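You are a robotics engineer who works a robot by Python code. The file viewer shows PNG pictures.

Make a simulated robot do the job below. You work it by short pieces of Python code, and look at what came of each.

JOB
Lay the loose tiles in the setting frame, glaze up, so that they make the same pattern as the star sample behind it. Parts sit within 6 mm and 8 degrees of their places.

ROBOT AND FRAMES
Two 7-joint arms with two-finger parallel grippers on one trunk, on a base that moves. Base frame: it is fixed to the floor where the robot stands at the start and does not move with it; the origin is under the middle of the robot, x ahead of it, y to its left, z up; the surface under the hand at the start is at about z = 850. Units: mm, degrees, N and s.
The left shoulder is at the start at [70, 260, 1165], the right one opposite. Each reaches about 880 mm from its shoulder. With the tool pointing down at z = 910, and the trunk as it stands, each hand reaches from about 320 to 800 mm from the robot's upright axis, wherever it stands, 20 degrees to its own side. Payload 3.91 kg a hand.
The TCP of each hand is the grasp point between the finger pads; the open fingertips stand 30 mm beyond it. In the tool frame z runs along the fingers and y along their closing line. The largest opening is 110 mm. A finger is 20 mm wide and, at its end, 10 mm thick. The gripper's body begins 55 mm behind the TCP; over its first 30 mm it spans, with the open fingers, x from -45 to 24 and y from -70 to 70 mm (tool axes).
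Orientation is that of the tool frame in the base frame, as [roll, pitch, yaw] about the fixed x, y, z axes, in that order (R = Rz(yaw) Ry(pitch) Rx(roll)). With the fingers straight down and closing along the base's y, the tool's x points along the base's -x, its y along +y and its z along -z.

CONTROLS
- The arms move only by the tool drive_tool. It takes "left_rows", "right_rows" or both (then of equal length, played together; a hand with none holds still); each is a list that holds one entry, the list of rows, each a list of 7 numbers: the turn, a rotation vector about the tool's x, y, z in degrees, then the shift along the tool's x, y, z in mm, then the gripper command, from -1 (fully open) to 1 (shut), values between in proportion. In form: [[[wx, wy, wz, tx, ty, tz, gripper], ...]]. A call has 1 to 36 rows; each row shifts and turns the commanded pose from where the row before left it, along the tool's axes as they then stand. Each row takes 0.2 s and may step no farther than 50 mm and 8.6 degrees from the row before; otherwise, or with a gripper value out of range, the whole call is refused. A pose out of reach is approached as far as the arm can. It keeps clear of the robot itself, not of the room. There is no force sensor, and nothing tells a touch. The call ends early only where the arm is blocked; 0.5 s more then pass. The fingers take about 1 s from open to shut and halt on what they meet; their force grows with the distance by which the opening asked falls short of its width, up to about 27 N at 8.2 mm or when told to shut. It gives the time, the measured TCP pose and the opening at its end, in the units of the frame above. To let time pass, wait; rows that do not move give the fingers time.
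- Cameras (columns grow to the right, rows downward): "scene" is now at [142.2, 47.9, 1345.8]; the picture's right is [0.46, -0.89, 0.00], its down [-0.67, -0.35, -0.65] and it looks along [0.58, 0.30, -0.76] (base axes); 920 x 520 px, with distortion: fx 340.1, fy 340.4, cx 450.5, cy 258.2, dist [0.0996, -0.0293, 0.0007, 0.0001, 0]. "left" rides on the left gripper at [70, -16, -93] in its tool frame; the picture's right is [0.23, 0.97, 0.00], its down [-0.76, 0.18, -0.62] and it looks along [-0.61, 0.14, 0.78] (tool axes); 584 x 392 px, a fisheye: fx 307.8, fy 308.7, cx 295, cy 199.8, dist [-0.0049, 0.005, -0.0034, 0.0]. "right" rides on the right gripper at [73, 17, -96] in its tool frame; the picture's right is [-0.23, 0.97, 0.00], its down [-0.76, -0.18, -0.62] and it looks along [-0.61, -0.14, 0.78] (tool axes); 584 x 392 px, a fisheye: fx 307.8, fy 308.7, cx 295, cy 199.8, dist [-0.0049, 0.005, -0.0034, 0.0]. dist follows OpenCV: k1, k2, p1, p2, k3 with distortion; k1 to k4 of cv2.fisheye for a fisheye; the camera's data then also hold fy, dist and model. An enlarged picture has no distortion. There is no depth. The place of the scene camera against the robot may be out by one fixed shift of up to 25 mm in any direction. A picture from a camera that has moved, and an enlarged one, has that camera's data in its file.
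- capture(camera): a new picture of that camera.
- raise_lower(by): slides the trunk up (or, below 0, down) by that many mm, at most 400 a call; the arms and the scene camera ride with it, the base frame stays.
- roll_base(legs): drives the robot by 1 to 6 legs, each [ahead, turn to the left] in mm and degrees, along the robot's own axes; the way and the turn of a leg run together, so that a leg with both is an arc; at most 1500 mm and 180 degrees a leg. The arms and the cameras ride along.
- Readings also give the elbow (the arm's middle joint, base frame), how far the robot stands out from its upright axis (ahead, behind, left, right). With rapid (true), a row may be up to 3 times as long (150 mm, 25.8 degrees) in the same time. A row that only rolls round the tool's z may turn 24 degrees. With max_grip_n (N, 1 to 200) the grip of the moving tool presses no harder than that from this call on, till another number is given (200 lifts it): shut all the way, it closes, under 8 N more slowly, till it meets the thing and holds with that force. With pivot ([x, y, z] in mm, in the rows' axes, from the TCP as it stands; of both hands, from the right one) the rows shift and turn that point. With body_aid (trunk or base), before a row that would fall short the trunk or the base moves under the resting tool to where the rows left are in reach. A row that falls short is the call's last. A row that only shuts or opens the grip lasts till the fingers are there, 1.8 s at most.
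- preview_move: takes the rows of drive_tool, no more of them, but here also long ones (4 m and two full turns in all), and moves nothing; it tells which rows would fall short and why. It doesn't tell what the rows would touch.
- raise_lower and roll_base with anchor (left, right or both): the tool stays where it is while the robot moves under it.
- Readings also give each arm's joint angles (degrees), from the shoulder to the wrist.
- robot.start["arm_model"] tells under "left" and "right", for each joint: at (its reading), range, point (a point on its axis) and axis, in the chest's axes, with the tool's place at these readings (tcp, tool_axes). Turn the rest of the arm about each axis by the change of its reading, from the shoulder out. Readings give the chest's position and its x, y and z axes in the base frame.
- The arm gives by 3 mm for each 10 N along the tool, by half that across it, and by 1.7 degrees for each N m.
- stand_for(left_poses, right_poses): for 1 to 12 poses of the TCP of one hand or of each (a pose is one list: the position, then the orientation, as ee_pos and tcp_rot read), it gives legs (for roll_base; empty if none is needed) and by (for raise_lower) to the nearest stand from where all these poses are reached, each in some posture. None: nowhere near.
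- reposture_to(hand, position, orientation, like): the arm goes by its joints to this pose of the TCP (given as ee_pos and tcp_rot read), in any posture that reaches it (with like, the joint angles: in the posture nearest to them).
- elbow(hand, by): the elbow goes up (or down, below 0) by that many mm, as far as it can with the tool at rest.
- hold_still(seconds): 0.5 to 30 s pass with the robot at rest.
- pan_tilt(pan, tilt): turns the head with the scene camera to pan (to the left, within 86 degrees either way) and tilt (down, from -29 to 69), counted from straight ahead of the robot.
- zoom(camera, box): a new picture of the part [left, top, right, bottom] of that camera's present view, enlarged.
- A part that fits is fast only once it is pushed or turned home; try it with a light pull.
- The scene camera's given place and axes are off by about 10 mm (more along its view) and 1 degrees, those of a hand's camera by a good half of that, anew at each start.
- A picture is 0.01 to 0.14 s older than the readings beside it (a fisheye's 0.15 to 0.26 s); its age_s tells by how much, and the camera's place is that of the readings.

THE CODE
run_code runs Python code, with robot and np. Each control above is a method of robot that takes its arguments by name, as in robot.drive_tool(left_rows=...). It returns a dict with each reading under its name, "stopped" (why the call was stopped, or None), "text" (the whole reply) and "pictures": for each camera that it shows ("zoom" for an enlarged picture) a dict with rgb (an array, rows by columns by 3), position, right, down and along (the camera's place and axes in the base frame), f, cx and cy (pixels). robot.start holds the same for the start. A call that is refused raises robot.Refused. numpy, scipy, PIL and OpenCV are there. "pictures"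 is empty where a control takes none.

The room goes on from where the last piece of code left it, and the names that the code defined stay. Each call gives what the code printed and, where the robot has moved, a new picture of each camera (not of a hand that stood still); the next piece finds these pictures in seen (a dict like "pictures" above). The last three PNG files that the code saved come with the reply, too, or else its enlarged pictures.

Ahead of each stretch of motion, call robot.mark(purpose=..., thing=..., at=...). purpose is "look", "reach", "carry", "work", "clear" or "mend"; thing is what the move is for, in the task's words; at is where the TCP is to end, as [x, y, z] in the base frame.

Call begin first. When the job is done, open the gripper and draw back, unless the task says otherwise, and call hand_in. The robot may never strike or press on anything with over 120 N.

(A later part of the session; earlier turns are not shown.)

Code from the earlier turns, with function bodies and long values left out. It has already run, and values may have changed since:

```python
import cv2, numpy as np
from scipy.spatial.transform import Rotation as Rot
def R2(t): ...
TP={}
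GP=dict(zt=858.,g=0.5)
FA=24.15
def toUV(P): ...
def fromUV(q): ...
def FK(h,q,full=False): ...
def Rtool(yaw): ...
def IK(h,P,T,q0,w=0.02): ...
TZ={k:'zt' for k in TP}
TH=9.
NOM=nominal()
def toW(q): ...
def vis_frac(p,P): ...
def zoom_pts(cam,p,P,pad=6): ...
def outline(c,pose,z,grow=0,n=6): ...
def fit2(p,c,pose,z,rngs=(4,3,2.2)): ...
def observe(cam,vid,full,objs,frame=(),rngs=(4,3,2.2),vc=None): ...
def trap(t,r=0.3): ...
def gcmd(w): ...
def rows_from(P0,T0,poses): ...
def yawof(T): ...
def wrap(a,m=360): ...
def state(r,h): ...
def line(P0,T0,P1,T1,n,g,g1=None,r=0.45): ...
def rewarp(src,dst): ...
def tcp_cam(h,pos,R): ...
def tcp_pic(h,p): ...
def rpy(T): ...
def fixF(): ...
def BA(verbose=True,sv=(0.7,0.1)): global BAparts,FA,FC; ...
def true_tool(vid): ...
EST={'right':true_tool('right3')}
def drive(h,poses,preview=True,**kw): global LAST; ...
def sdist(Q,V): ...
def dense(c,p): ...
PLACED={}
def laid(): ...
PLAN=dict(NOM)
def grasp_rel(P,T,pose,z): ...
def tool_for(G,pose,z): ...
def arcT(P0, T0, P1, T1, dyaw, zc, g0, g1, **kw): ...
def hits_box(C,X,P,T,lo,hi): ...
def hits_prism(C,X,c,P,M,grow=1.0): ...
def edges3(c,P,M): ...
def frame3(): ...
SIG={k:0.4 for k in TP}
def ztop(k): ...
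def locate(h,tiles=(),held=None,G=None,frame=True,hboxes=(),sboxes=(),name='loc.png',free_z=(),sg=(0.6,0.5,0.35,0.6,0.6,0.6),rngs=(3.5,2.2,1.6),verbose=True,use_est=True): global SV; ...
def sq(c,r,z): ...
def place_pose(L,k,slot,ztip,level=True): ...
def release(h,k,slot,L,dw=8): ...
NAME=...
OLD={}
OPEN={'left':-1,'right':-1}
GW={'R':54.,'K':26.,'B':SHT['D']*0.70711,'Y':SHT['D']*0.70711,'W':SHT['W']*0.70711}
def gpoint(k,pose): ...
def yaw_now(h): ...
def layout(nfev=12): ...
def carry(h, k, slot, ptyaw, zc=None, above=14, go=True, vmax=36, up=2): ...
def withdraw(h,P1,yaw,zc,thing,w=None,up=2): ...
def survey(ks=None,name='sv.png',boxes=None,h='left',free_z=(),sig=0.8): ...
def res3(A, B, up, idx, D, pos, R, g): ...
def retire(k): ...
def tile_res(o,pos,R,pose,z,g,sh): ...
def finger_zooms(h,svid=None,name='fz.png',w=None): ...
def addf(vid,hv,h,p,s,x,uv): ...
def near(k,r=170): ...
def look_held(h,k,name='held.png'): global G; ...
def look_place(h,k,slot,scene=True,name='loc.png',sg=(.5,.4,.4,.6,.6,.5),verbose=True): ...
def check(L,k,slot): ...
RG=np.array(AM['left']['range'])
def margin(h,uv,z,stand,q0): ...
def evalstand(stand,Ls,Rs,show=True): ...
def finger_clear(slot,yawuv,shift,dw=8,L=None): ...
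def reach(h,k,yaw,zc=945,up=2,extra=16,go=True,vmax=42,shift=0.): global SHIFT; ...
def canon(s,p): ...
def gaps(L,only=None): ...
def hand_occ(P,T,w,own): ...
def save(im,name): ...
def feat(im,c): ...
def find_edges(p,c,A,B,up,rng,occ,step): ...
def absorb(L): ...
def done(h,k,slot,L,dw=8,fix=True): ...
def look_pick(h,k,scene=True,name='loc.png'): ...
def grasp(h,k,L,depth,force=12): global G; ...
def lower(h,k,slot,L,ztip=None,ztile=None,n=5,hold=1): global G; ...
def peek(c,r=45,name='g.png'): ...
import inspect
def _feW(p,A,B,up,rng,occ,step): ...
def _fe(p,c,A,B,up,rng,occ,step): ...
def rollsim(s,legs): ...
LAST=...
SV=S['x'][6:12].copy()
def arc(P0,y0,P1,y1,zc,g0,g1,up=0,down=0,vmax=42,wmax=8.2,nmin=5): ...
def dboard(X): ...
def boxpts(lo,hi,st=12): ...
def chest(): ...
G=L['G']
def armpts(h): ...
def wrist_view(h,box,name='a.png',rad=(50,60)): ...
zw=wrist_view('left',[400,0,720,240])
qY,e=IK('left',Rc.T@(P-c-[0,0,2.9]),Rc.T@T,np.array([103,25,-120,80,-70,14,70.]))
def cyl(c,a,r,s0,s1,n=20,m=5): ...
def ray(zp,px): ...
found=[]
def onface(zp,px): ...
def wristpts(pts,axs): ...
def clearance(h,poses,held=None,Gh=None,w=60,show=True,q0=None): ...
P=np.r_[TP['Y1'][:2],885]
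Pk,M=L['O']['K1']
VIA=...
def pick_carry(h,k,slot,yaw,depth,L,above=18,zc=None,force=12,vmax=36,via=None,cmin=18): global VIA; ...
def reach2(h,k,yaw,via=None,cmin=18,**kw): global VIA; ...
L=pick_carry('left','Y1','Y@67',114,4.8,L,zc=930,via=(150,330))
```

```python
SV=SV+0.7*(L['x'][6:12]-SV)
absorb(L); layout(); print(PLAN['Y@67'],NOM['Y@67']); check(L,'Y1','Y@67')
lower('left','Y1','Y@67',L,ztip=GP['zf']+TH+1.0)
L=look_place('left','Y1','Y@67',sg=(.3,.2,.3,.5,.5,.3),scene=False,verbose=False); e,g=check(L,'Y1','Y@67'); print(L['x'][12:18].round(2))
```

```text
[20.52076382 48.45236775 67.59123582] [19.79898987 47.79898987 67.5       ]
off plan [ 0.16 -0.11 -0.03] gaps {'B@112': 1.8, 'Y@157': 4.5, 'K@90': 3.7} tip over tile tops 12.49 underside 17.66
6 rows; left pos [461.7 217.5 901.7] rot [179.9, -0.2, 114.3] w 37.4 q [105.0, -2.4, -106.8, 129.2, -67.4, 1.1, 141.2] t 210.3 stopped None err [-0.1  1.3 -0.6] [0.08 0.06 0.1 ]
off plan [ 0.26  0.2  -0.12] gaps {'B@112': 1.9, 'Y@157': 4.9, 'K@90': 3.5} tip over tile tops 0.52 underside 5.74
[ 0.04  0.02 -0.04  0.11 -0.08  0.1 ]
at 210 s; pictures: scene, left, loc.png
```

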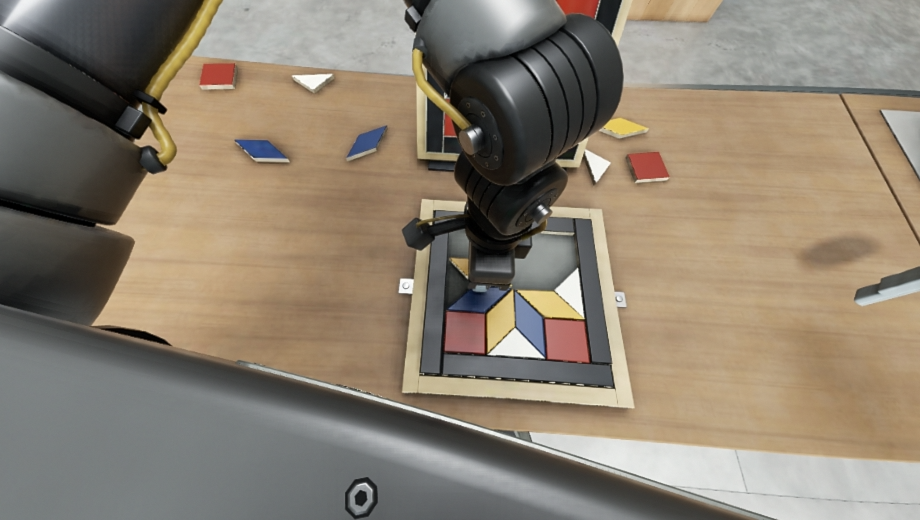

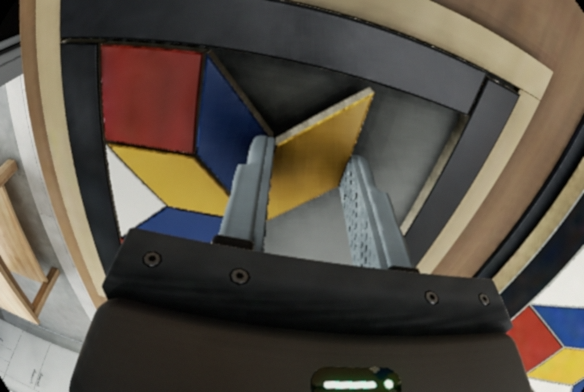

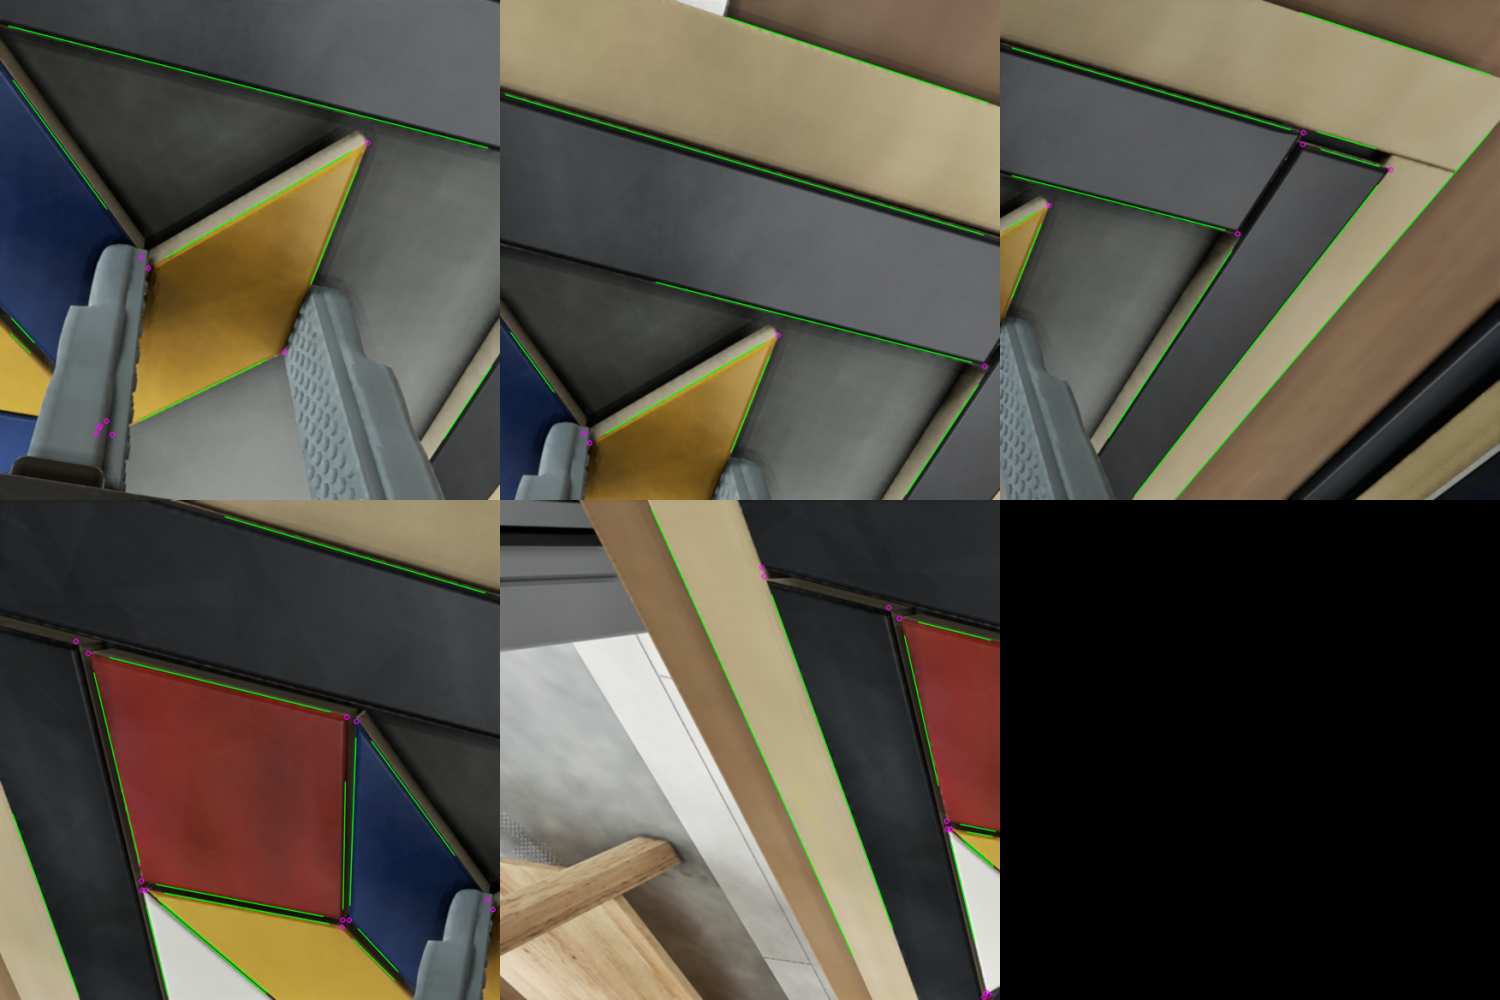

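```python
def done(h,k,slot,L,dw=8,fix=True,tipmin=1.0):
    absorb(L); P,T=L['P'],L['T']; EST[h]=(P,T); Pk,M=L['O'][k]; d=np.r_[toW(PLAN[slot])[:2]-Pk[:2],0]; poses=[]
    if not(fix and np.linalg.norm(d)>0.55): d*=0
    tip=P[2]-30-GP['zf']-TH
    if tipmin is not None and tip<tipmin-0.2: d[2]=tipmin+0.3-tip
    if d.any(): P=P+d; poses=[(P,T,1.0)]*(2 if d[:2].any() else 1)
    w=LAST[h+'_width']+dw
    robot.mark(purpose='carry' if d[:2].any() else 'clear',thing=NAME[k[0]],at=[float(x) for x in P])
    drive(h,poses+[(P,T,gcmd(w))],preview=False)
    OLD[k]=TP[k].copy(); TP[k]=np.r_[(Pk+d)[:2],yawof(M)]; TZ[k]='floor'; SIG[k]=0.8; PLACED[slot]=k; OPEN[h]=gcmd(w); retire(k)
done('left','Y1','Y@67',L,fix=False)
reach2('left','R1',TP['R1'][2]+90,via=(150,330),zc=932,extra=14)
L=look_pick('left','R1')
```

```text
2 rows; left pos [461.1 216.7 903.2] rot [179.9, -0.3, 114.3] w 45.5 q [105.1, -2.4, -106.7, 129.1, -67.4, 1.3, 141.1] t 211.0 stopped None err [-0.8  0.3  0.6] [0.06 0.1  0.12]
clearance to the board {'fingers': (84, 8), 'body': (95, 9), 'camera': (181, 9), 'j5': (199, 11), 'j6': (171, 11), 'j7': (147, 10), 'forearm': (199, 0)} joint margin 6 q end [ 105.   43. -135.   49.  -70.   30.   29.]
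25 rows; left pos [595.1 810.9 909.4] rot [-179.6, 0.1, 123.8] w 68.1 q [103.7, 42.9, -132.6, 47.7, -71.3, 29.6, 27.0] t 216.2 stopped None err [-0.9  0.4 -2.1] [-0.31  0.28 -0.13]
tool [597.43 810.37 910.72] [-179.7     0.15  123.64] vs est [ 1.4  -0.13 -0.75] [-0.3   0.17 -0.28] sd [0.34 0.38 0.27 0.08 0.09 0.08]
{'R1': ([-0.14, -0.04, 0.08, 0.03], 0.35), 'B2': ([0.1, 0.43, 0.01, -0.04], 0.34)}
edges [('l', 'R1', 4, 0.09), ('l', 'B2', 3, 0.09)]
z: fit 910.7 reading 909.4 picture 910.4 joints 909.9
at 216 s; pictures: scene, left, loc.png
```

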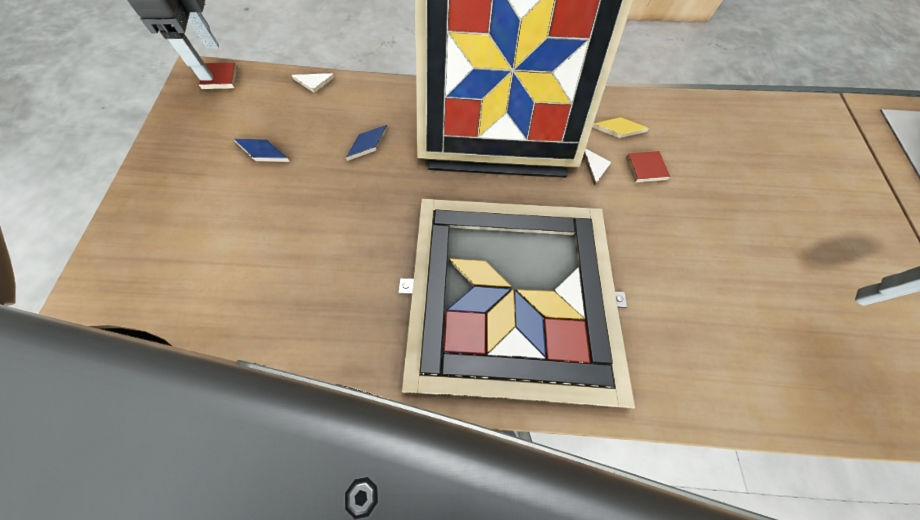

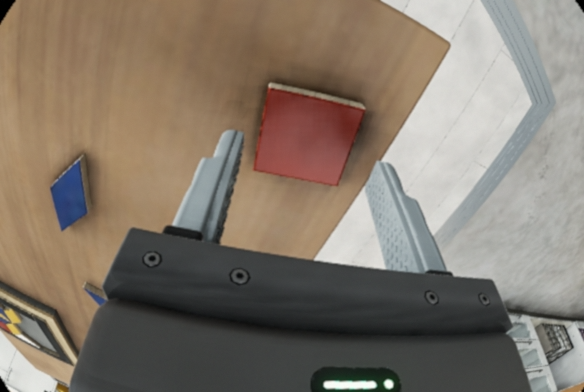

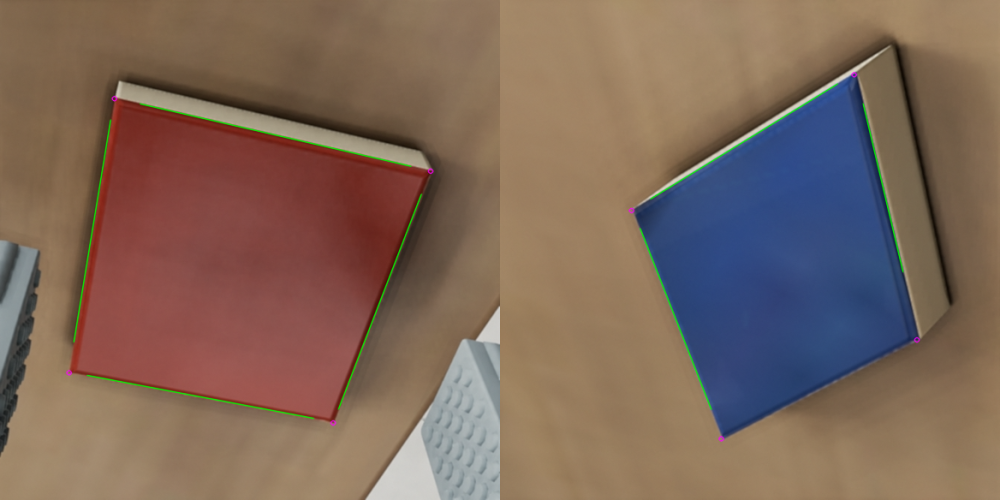

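```python
L=pick_carry('left','R1','R@45',114,4.5,L,zc=930,via=(200,330))
```

```text
8 rows; left pos [593.7 811.9 884.8] rot [179.7, -0.3, 124.2] w 53.8 q [100.9, 43.8, -130.7, 49.0, -68.8, 26.8, 29.1] t 219.0 stopped None err [-2.2  1.4 -0.2] [ 0.42 -0.08  0.19]
width 53.8 expected 54.0 joints z 884.9
held d [-0.32 -0.43 -0.91 -0.05 -0.24  0.04] depth 5.41 edges 4
clearance to the board {'fingers': (59, 17), 'body': (65, 16), 'camera': (150, 16), 'tile': (60, 16), 'j5': (173, 14), 'j6': (143, 14), 'j7': (118, 15), 'forearm': (202, 25)} joint margin 8 q end [ 105.    6. -106.  126.  -70.    4.  131.]
27 rows; left pos [498.2 252.2 910.1] rot [179.9, -0.4, 114.8] w 53.8 q [106.1, 4.7, -108.2, 125.5, -67.6, 3.8, 130.9] t 224.5 stopped None err [ 1.  -1.9 -3.8] [ 0.21 -0.07  0.62]
tool [498.54 252.88 911.21] [179.85  -0.53 114.53] vs est [ 1.33 -1.27 -2.64] [ 0.35 -0.07  0.35] sd [0.12 0.09 0.12 0.05 0.06 0.04]
scene d [-0.19  0.42  0.1   0.05  0.01  0.  ]
held d [-0.2   0.01  0.35 -0.06  0.09  0.01] sd [0.09 0.05 0.17 0.27 0.21 0.12] uv [68.99 66.27] ang 0.34 bottom above floor 15.01 tilt [-0.26 -0.38] depth 5.06
{'K4': ([-0.04, 0.04, 0.01, -0.01], 0.16), 'R4': ([-0.02, 0.0, 0.03, 0.03], 0.13), 'K2': ([0.02, -0.09, -0.01, -0.05], 0.12), 'K3': ([0.04, 0.05, 0.01, -0.09], 0.15), 'B4': ([-0.13, -0.0, -0.03, -0.0], 0.15), 'Y2': ([-0.0, 0.0, -0.0, 0.0], 0.25), 'B3': ([-1.14, -0.26, -0.03, 0.08], 0.14), 'Y3': ([0.27, 0.19, 0.02, 0.03], 0.12), 'R2': ([0.21, 0.06, 0.17, 0.15], 0.1), 'W4': ([0.09, 0.05, 0.03, 0.0], 0.16), 'W2': ([-0.0, 0.0, 0.0, -0.0], 0.25), 'K1': ([-0.09, -0.08, -0.01, -0.02], 0.11), 'Y1': ([0.08, -0.17, 0.05, 0.0], 0.22)}
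edges [('l', 'K2', 2, 0.15), ('l', 'K1', 2, 0.05), ('l', 'Y1', 1, 0.05), ('l', 'R1', 4, 0.07), ('l', 'K2', 2, 0.16), ('l', 'K1', 2, 0.03), ('l', 'Y1', 1, 0.06), ('l', 'R1', 3, 0.08), ('l', 'F', 2, 0.09), ('l', 'K2', 1, 0.13), ('l', 'K1', 2, 0.09), ('l', 'R1', 2, 0.11), ('l', 'F', 2, 0.11), ('l', 'K2', 2, 0.15), ('l', 'B3', 4, 0.21), ('l', 'Y3', 3, 0.23), ('l', 'R2', 3, 0.23), ('l', 'W4', 1, 0.08), ('l', 'Y1', 2, 0.03), ('l', 'R1', 1, 0.12), ('l', 'K2', 2, 0.1), ('l', 'K3', 1, 0.21), ('l', 'B3', 1, 0.1), ('l', 'Y3', 3, 0.22), ('l', 'R2', 4, 0.34), ('l', 'W4', 2, 0.05), ('l', 'F', 1, 0.55), ('s', 'K2', 2, 0.05), ('s', 'K3', 1, 0.04), ('s', 'B4', 1, 0.05), ('s', 'B3', 1, 0.11), ('s', 'Y3', 3, 0.1), ('s', 'R2', 4, 0.44), ('s', 'W4', 2, 0.12), ('s', 'F', 2, 0.45), ('s', 'K2', 1, 0.4), ('s', 'K1', 1, 0.02), ('s', 'R1', 1, 0.27), ('s', 'F', 2, 0.28), ('s', 'K4', 1, 0.01), ('s', 'R4', 4, 0.71), ('s', 'K3', 2, 0.05), ('s', 'B4', 3, 0.12), ('s', 'Y3', 2, 0.14), ('s', 'W4', 3, 0.37), ('s', 'F', 2, 0.68), ('s', 'K4', 3, 0.05), ('s', 'K1', 2, 0.08), ('s', 'F', 2, 0.45)]
off plan [ 0.8  -1.78  0.33] gaps {'Y@67': 2.3, 'K@0': 1.0, 'K@90': 3.9} tip over tile tops 9.95 underside 15.01
at 225 s; pictures: scene, left, loc.png
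```

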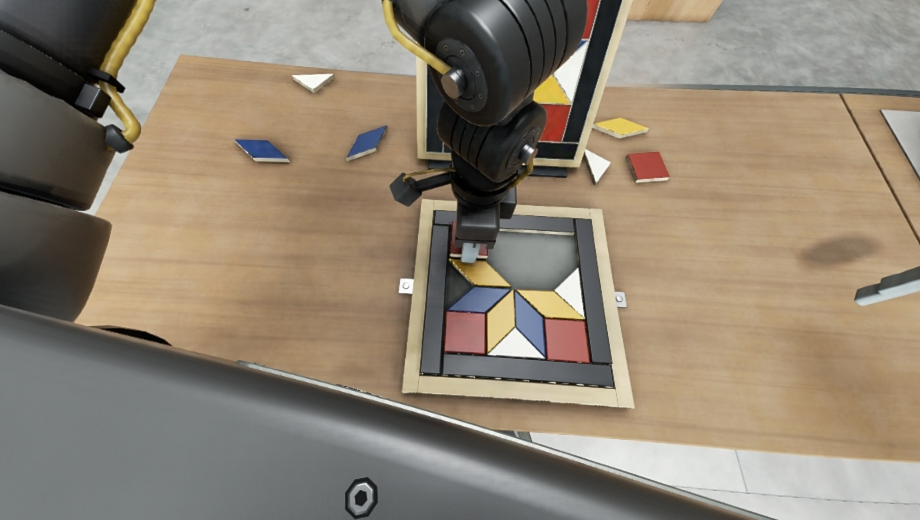

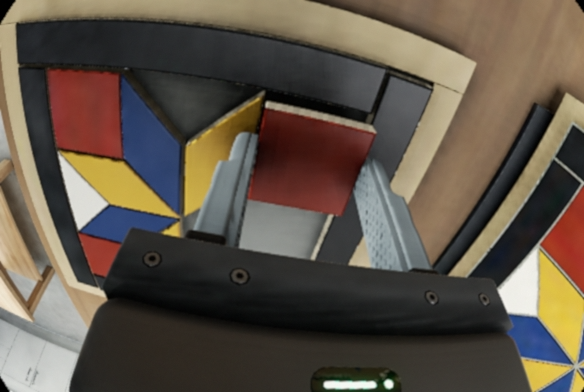

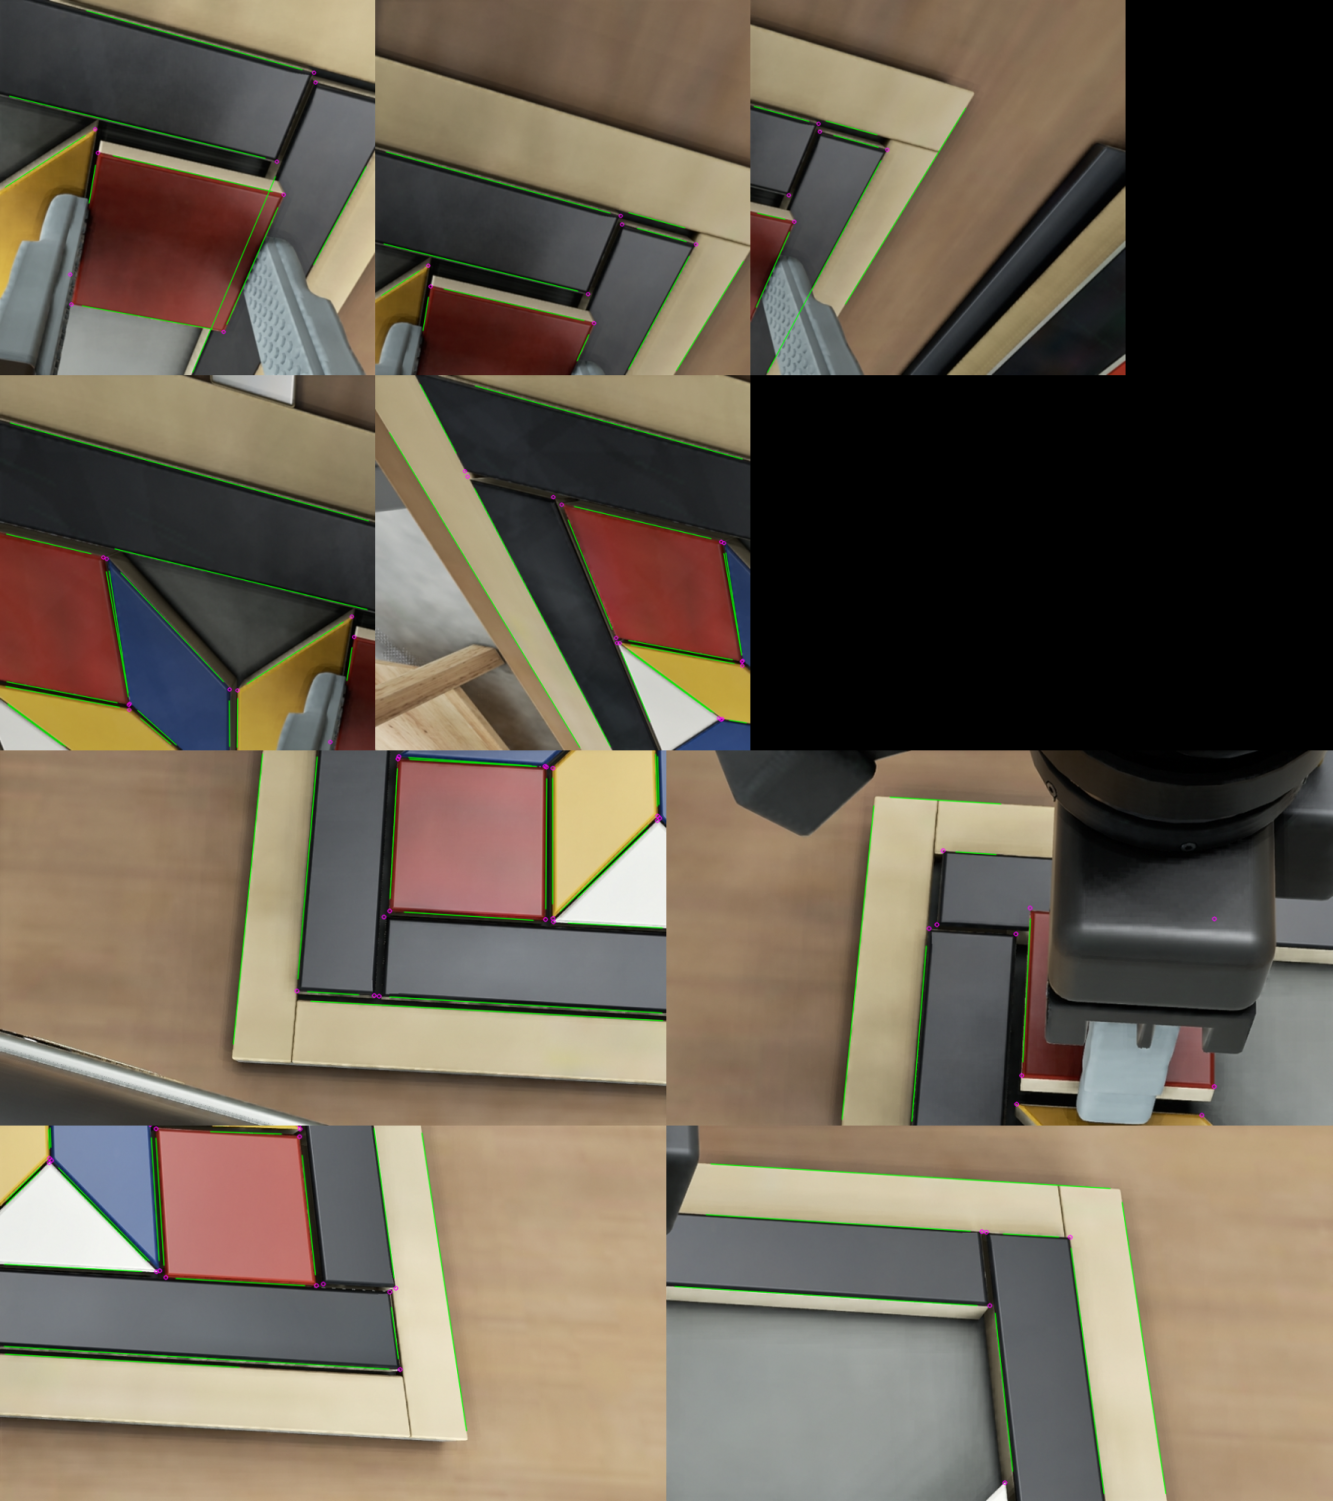

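```python
SIG['B3']=0.8; L=look_place('left','R1','R@45',name=None,verbose=False); print((L['tiles']['B3'][0]-TP['B3']).round(2))
absorb(L); layout(); print(PLAN['R@45'],NOM['R@45']); check(L,'R1','R@45')
lower('left','R1','R@45',L,ztip=GP['zf']+TH+1.5)
L=look_place('left','R1','R@45',sg=(.3,.2,.3,.5,.5,.3),scene=False,verbose=False); e,g=check(L,'R1','R@45'); print(L['x'][12:18].round(2))
```

```text
[-1.42 -0.2  -0.09]
[68.26726333 68.0132513  -0.04726923] [67.59816 67.59816  0.     ]
off plan [ 0.55 -1.71  0.39] gaps {'Y@67': 2.3, 'K@0': 1.1, 'K@90': 3.8} tip over tile tops 10.05 underside 15.12
6 rows; left pos [497.3 254.9 902.6] rot [179.9, 0.1, 114.2] w 53.8 q [105.0, 5.0, -108.8, 125.7, -67.3, 2.2, 130.2] t 226.0 stopped None err [ 0.2  0.6 -0.2] [-0.34 -0.15  0.05]
off plan [ 0.21  0.19 -0.05] gaps {'Y@67': 2.1, 'K@0': 1.6, 'K@90': 2.1} tip over tile tops 0.97 underside 6.21
[ 0.11  0.01 -0.16 -0.03  0.09 -0.02]
at 226 s; pictures: scene, left, loc.png
```

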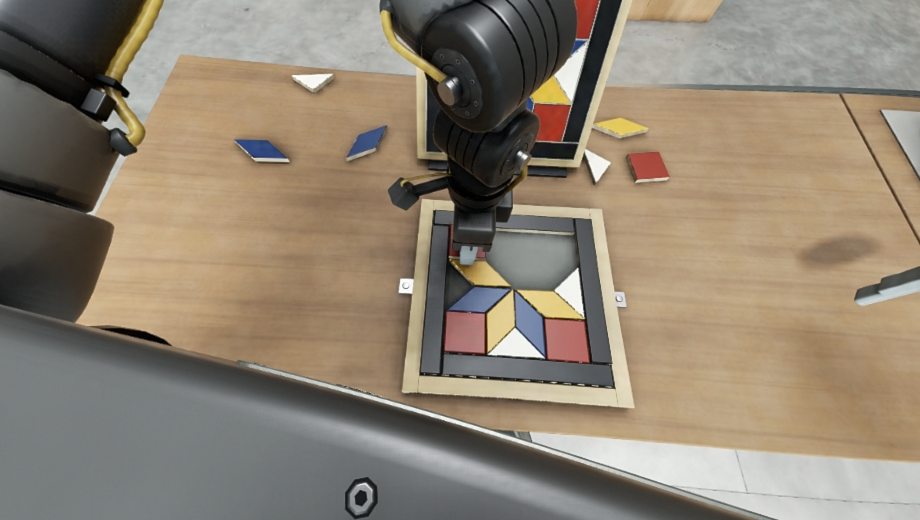

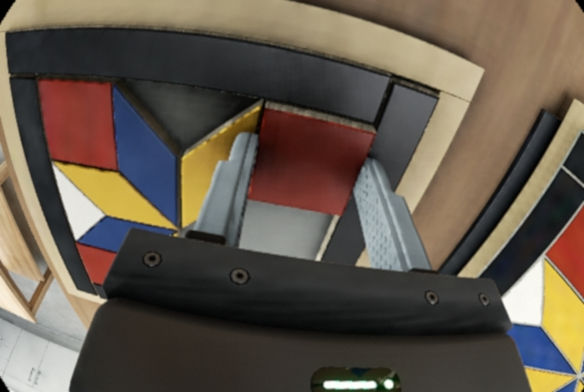

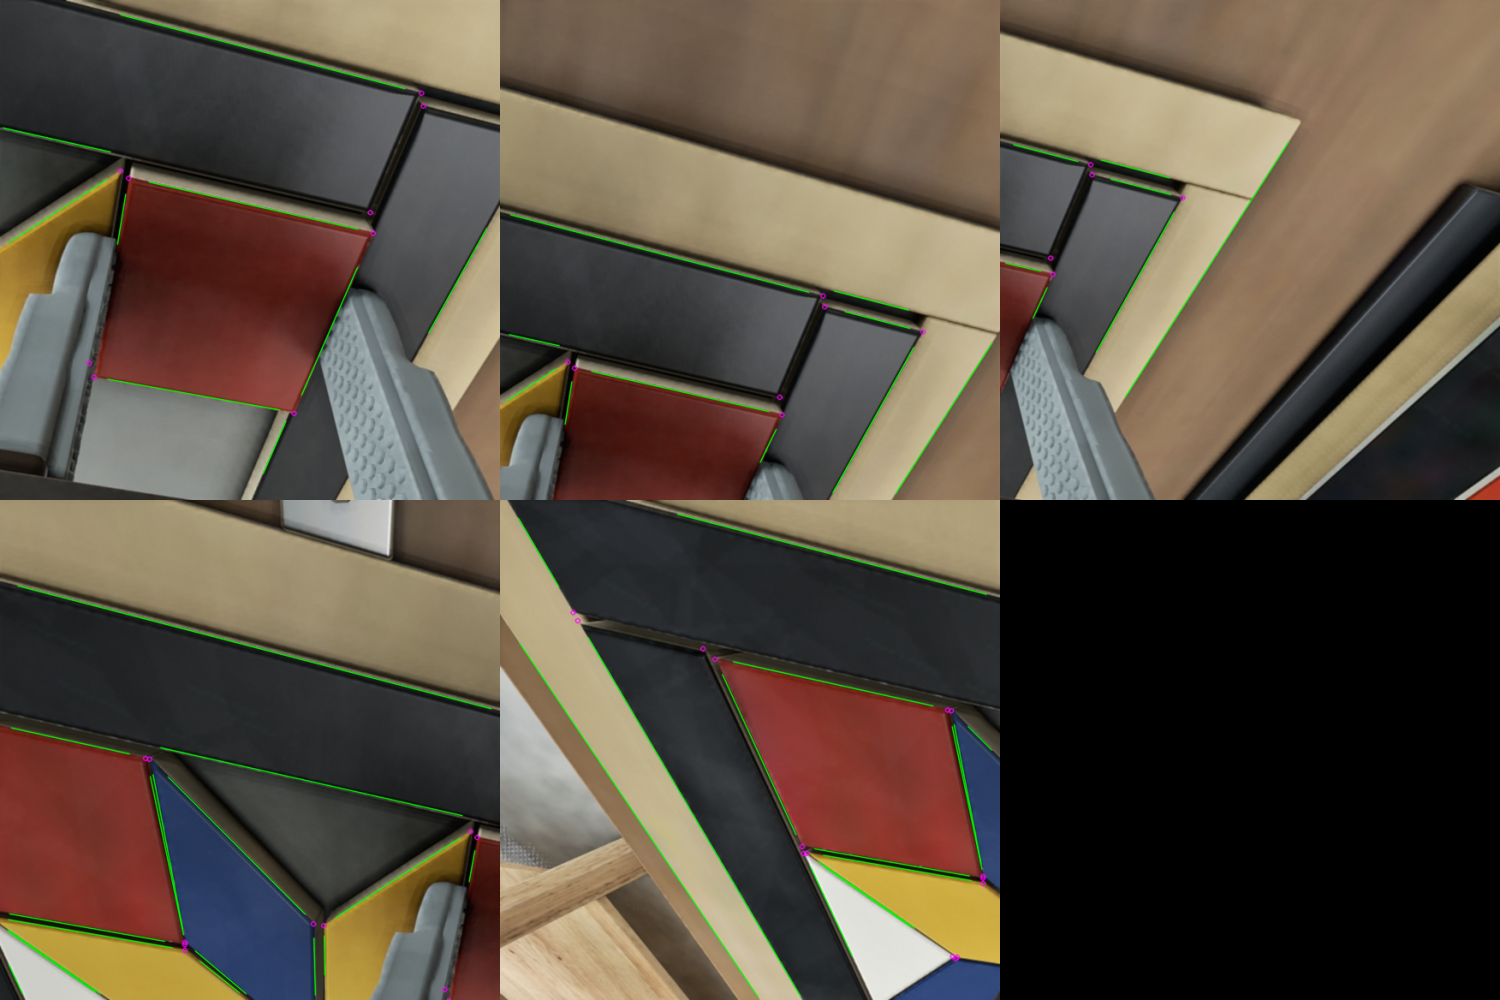

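```python
done('left','R1','R@45',L,fix=False,tipmin=1.3)
reach2('left','W1',TP['W1'][2]-90,via=(140,330),zc=932,extra=18)
L=look_pick('left','W1')
```

```text
2 rows; left pos [497.6 254.9 903.1] rot [179.9, 0.1, 114.2] w 61.9 q [105.0, 5.0, -108.8, 125.6, -67.3, 2.3, 130.1] t 226.7 stopped None err [0.4 0.4 0.2] [-0.18  0.07  0.12]
clearance to the board {'fingers': (70, 7), 'body': (79, 7), 'camera': (163, 7), 'j5': (134, 19), 'j6': (138, 11), 'j7': (126, 9), 'forearm': (165, 17)} joint margin 10 q end [ 105.   34. -128.   65.  -68.   24.   54.]
20 rows; left pos [667.7 657.2 910.9] rot [-179.7, -0.3, 125.2] w 55.9 q [105.0, 33.4, -126.9, 64.5, -69.5, 23.4, 53.8] t 231.0 stopped None err [-0.2 -0.5 -0.6] [0.07 0.42 0.23]
tool [668.67 657.45 910.65] [-179.7    -0.16  125.04] vs est [ 0.75 -0.29 -0.81] [-0.04  0.34  0.07] sd [0.57 0.51 0.74 0.1  0.1  0.1 ]
{'W1': ([-0.13, -0.09, -0.03, -0.0], 0.45)}
edges [('l', 'W1', 2, 0.03)]
z: fit 910.7 reading 910.9 picture 910.5 joints 911.0
at 231 s; pictures: scene, left, loc.png
```

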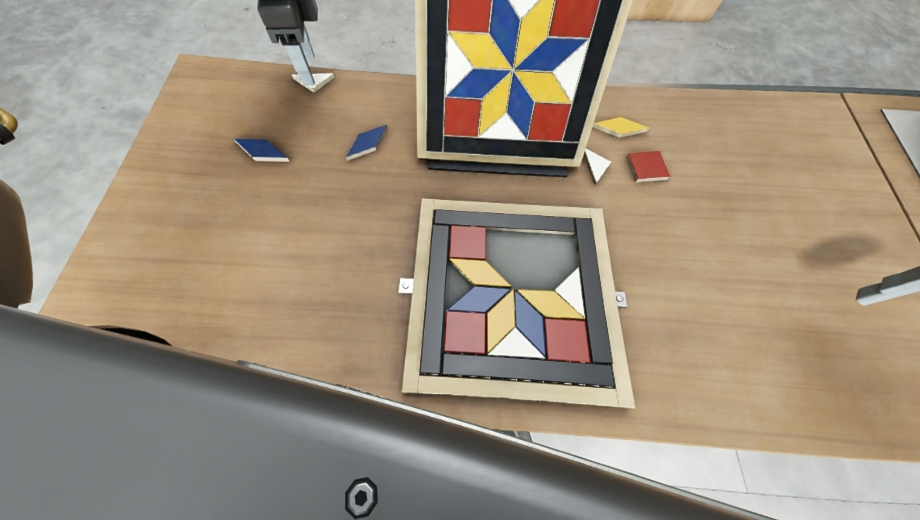

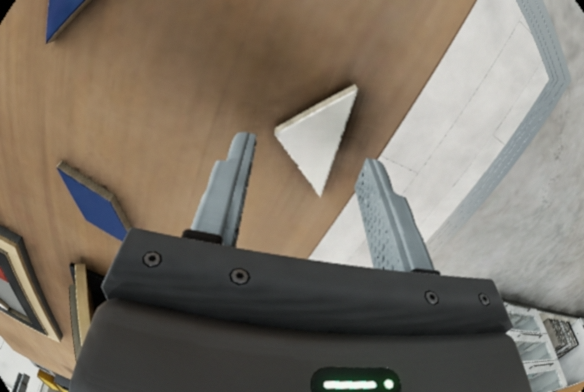

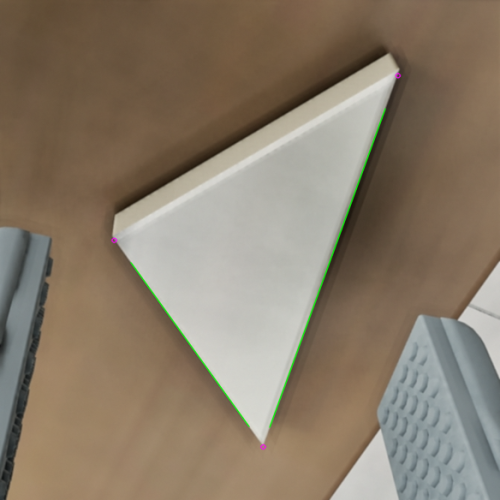

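```python
s=inspect.getsource(_feW).replace("            if j is None: continue\n            j=max([q for q in pk if j<=q<=j+5],key=lambda q:g[q])\n",
"""            gs=np.gradient(gaussian_filter(s,2.0)); js=None
            if facing>5:
                for jj in range(6,nt-7):
                    if gs[jj]>=gs[max(0,jj-6):jj+7].max() and s[jj+4:jj+9].max()-s[max(0,jj-8):jj-3].min()>0.045 and s[jj+4:jj+9].max()-s0>0.05: js=jj;break
            if js is not None and (j is None or j>js+7): j=js; g=gs
            elif j is None: continue
            else: j=max([q for q in pk if j<=q<=j+5],key=lambda q:g[q])
""")
exec(s); L=look_pick('left','W1'); print((L['T'].T@(np.r_[gpoint('W1',L['tiles']['W1'][0]),GP['zt']]-L['P'])).round(2))
```

```text
tool [669.12 657.18 910.24] [-179.7    -0.16  125.04] vs est [ 1.2  -0.55 -1.22] [-0.04  0.34  0.07] sd [0.49 0.48 0.7  0.1  0.1  0.1 ]
{'W1': ([-0.31, 0.01, -0.0, 0.0], 0.43)}
edges [('l', 'W1', 3, 0.18)]
z: fit 910.2 reading 910.9 picture 910.5 joints 911.0
[ 1.19 -0.65 50.79]
at 231 s; pictures: loc.png
```

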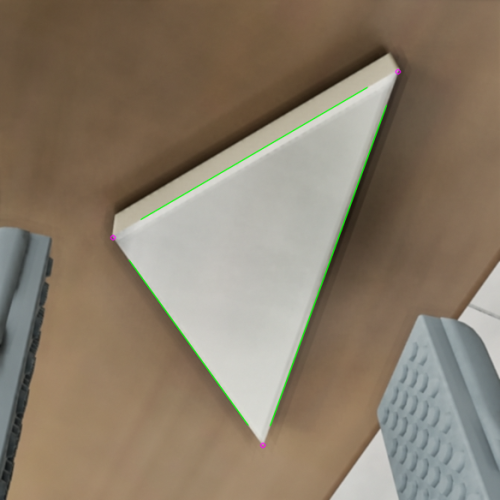

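```python
L=pick_carry('left','W1','W@0',114,4.6,L,zc=930,via=(130,330))
```

```text
8 rows; left pos [666.8 658.4 885.1] rot [179.9, -0.1, 125.2] w 37.1 q [102.2, 34.1, -126.2, 64.9, -67.2, 21.0, 54.5] t 233.7 stopped None err [-0.8  0.7  0.2] [ 0.14 -0.02  0.23]
width 37.1 expected 37.2 joints z 885.0
held d [-0.09 -0.31 -0.41 -0.03 -0.1   0.08] depth 5.01 edges 3
clearance to the board {'fingers': (62, 13), 'body': (66, 13), 'camera': (149, 13), 'tile': (59, 12), 'j5': (133, 0), 'j6': (134, 8), 'j7': (115, 11), 'forearm': (163, 0)} joint margin 12 q end [ 106.   -3. -107.  113.  -68.    8.  126.]
25 rows; left pos [531.9 197.  912.7] rot [-180.0, 0.0, 114.2] w 37.1 q [105.6, -3.2, -106.9, 113.2, -67.7, 7.6, 126.9] t 238.9 stopped None err [-0.6  1.8 -1.6] [-0.08 -0.07  0.05]
tool [530.82 195.39 912.98] [179.96  -0.02 113.94] vs est [-1.69  0.23 -1.27] [-0.05 -0.1  -0.21] sd [0.1  0.11 0.11 0.05 0.05 0.04]
scene d [ 0.12  0.65  0.22  0.08 -0.03  0.  ]
held d [ 0.21 -0.02 -0.04 -0.09 -0.4   0.15] sd [0.24 0.15 0.33 0.57 0.47 0.26] uv [78.18  1.02] ang -180.42 bottom above floor 16.77 tilt [-0.15  0.48] depth 5.05
{'K4': ([-0.06, -0.04, 0.02, -0.01], 0.16), 'R4': ([0.06, 0.13, -0.03, -0.11], 0.11), 'K2': ([-0.06, 0.17, 0.08, 0.0], 0.13), 'K3': ([-0.11, -0.09, -0.05, -0.07], 0.15), 'B4': ([0.27, -0.09, 0.03, 0.13], 0.11), 'Y2': ([-0.07, -0.0, -0.21, 0.05], 0.16), 'B3': ([0.15, 0.04, -0.15, 0.04], 0.11), 'Y3': ([0.18, -0.09, -0.18, 0.08], 0.1), 'R2': ([-0.02, 0.09, -0.13, 0.03], 0.1), 'W4': ([0.23, -0.08, -0.01, -0.01], 0.14), 'W2': ([-0.0, -0.0, -0.0, 0.0], 0.25), 'K1': ([-0.16, -0.07, -0.0, 0.01], 0.23), 'Y1': ([0.15, 0.31, -0.14, 0.03], 0.11), 'R1': ([0.61, -0.52, 0.31, 0.2], 0.1)}
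edges [('l', 'K1', 2, 0.08), ('l', 'Y1', 2, 0.23), ('l', 'R1', 3, 0.21), ('l', 'W1', 3, 0.13), ('l', 'F', 1, 0.29), ('l', 'K1', 1, 0.06), ('l', 'Y1', 2, 0.05), ('l', 'R1', 4, 0.22), ('l', 'W1', 2, 0.08), ('l', 'F', 1, 0.3), ('l', 'K1', 1, 0.1), ('l', 'R1', 1, 0.23), ('l', 'W1', 1, 0.09), ('l', 'F', 1, 0.32), ('l', 'R4', 1, 0.03), ('l', 'B4', 4, 0.19), ('l', 'Y2', 2, 0.21), ('l', 'B3', 4, 0.12), ('l', 'Y3', 4, 0.18), ('l', 'R2', 2, 0.13), ('l', 'W4', 1, 0.2), ('l', 'Y1', 4, 0.31), ('l', 'R1', 2, 0.25), ('l', 'R4', 3, 0.17), ('l', 'K3', 1, 0.14), ('l', 'B4', 4, 0.17), ('l', 'Y2', 2, 0.31), ('l', 'B3', 3, 0.07), ('l', 'Y3', 4, 0.15), ('l', 'R2', 3, 0.25), ('l', 'W4', 3, 0.23), ('l', 'F', 1, 0.46), ('s', 'K2', 2, 0.07), ('s', 'K3', 1, 0.06), ('s', 'B3', 1, 0.09), ('s', 'Y3', 3, 0.15), ('s', 'R2', 4, 0.36), ('s', 'W4', 2, 0.2), ('s', 'F', 2, 0.44), ('s', 'K2', 1, 0.11), ('s', 'K1', 1, 0.22), ('s', 'Y1', 1, 0.03), ('s', 'R1', 4, 0.33), ('s', 'W1', 2, 0.19), ('s', 'F', 2, 0.32), ('s', 'K4', 1, 0.01), ('s', 'R4', 4, 0.48), ('s', 'K3', 2, 0.07), ('s', 'B4', 3, 0.39), ('s', 'Y3', 2, 0.12), ('s', 'W4', 3, 0.19), ('s', 'F', 2, 0.61), ('s', 'K4', 3, 0.08), ('s', 'K1', 1, 0.1), ('s', 'F', 2, 0.5)]
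off plan [-1.44  1.06 -0.36] gaps {'K@0': 3.0, 'R@45': 2.5} tip over tile tops 11.72 underside 16.77
at 239 s; pictures: scene, left, loc.png
```

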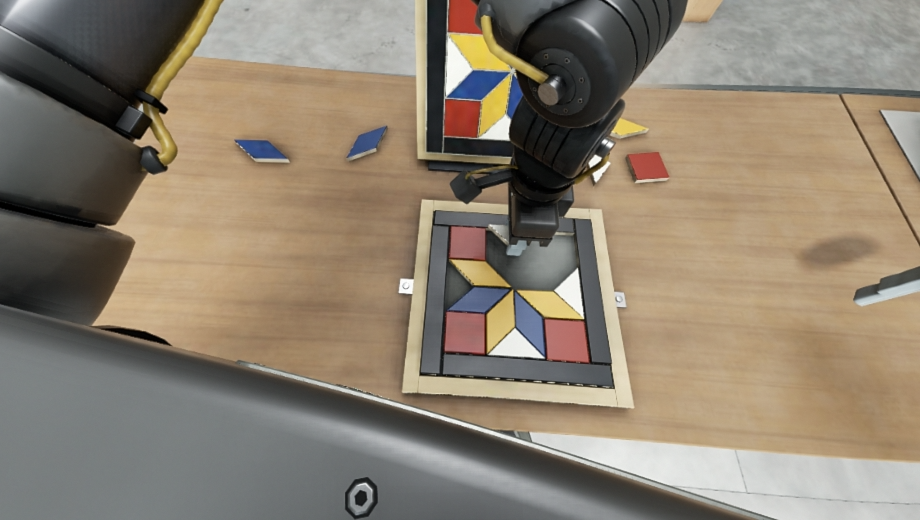

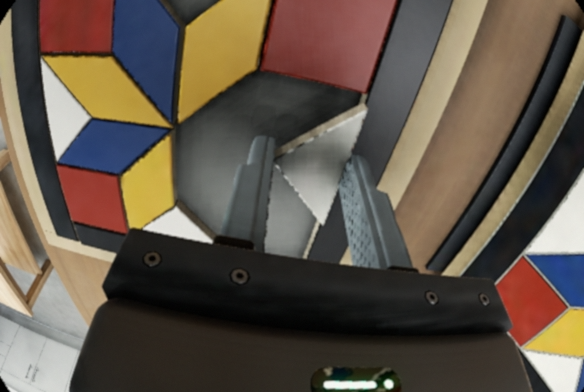

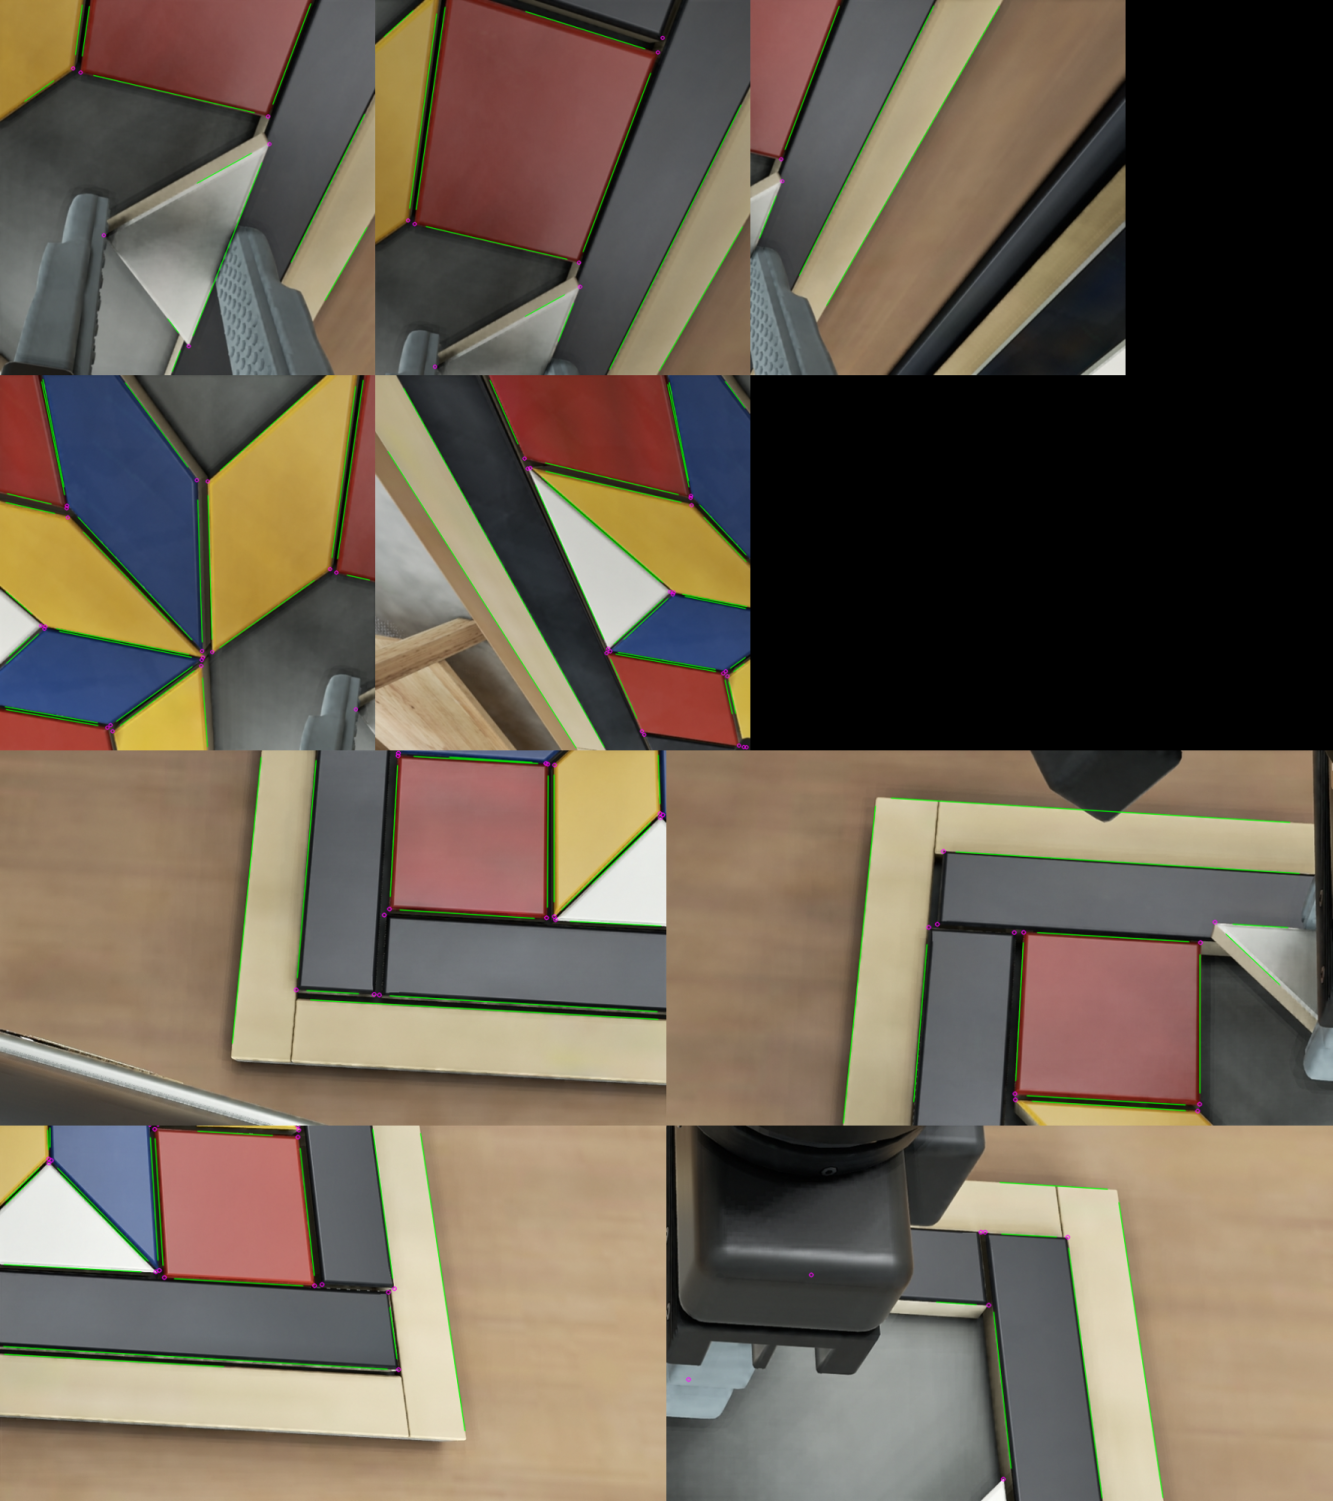

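```python
absorb(L); layout(); print(PLAN['W@0'],NOM['W@0']); PLAN['W@0'][1]+=0.3; check(L,'W1','W@0')
lower('left','W1','W@0',L,ztip=GP['zf']+TH+1.5)
L=look_place('left','W1','W@0',sg=(.3,.2,.3,.5,.5,.3),scene=False,verbose=False); e,g=check(L,'W1','W@0'); print(L['x'][12:18].round(2))
```

```text
[ 79.44231939  -0.14290591 179.92261413] [ 79.19576   0.      180.     ]
off plan [-1.27  0.86 -0.35] gaps {'K@0': 3.0, 'R@45': 2.5} tip over tile tops 11.72 underside 16.77
6 rows; left pos [532.9 194.7 903.4] rot [180.0, -0.1, 114.7] w 37.1 q [104.4, -3.5, -107.7, 112.2, -67.5, 6.5, 126.7] t 240.2 stopped None err [ 0.6 -0.4  0.6] [0.08 0.05 0.41]
off plan [-0.29 -0.48  0.14] gaps {'K@0': 2.0, 'R@45': 3.7} tip over tile tops 1.53 underside 6.69
[ 0.03  0.03 -0.11 -0.03 -0.1   0.02]
at 240 s; pictures: scene, left, loc.png
```

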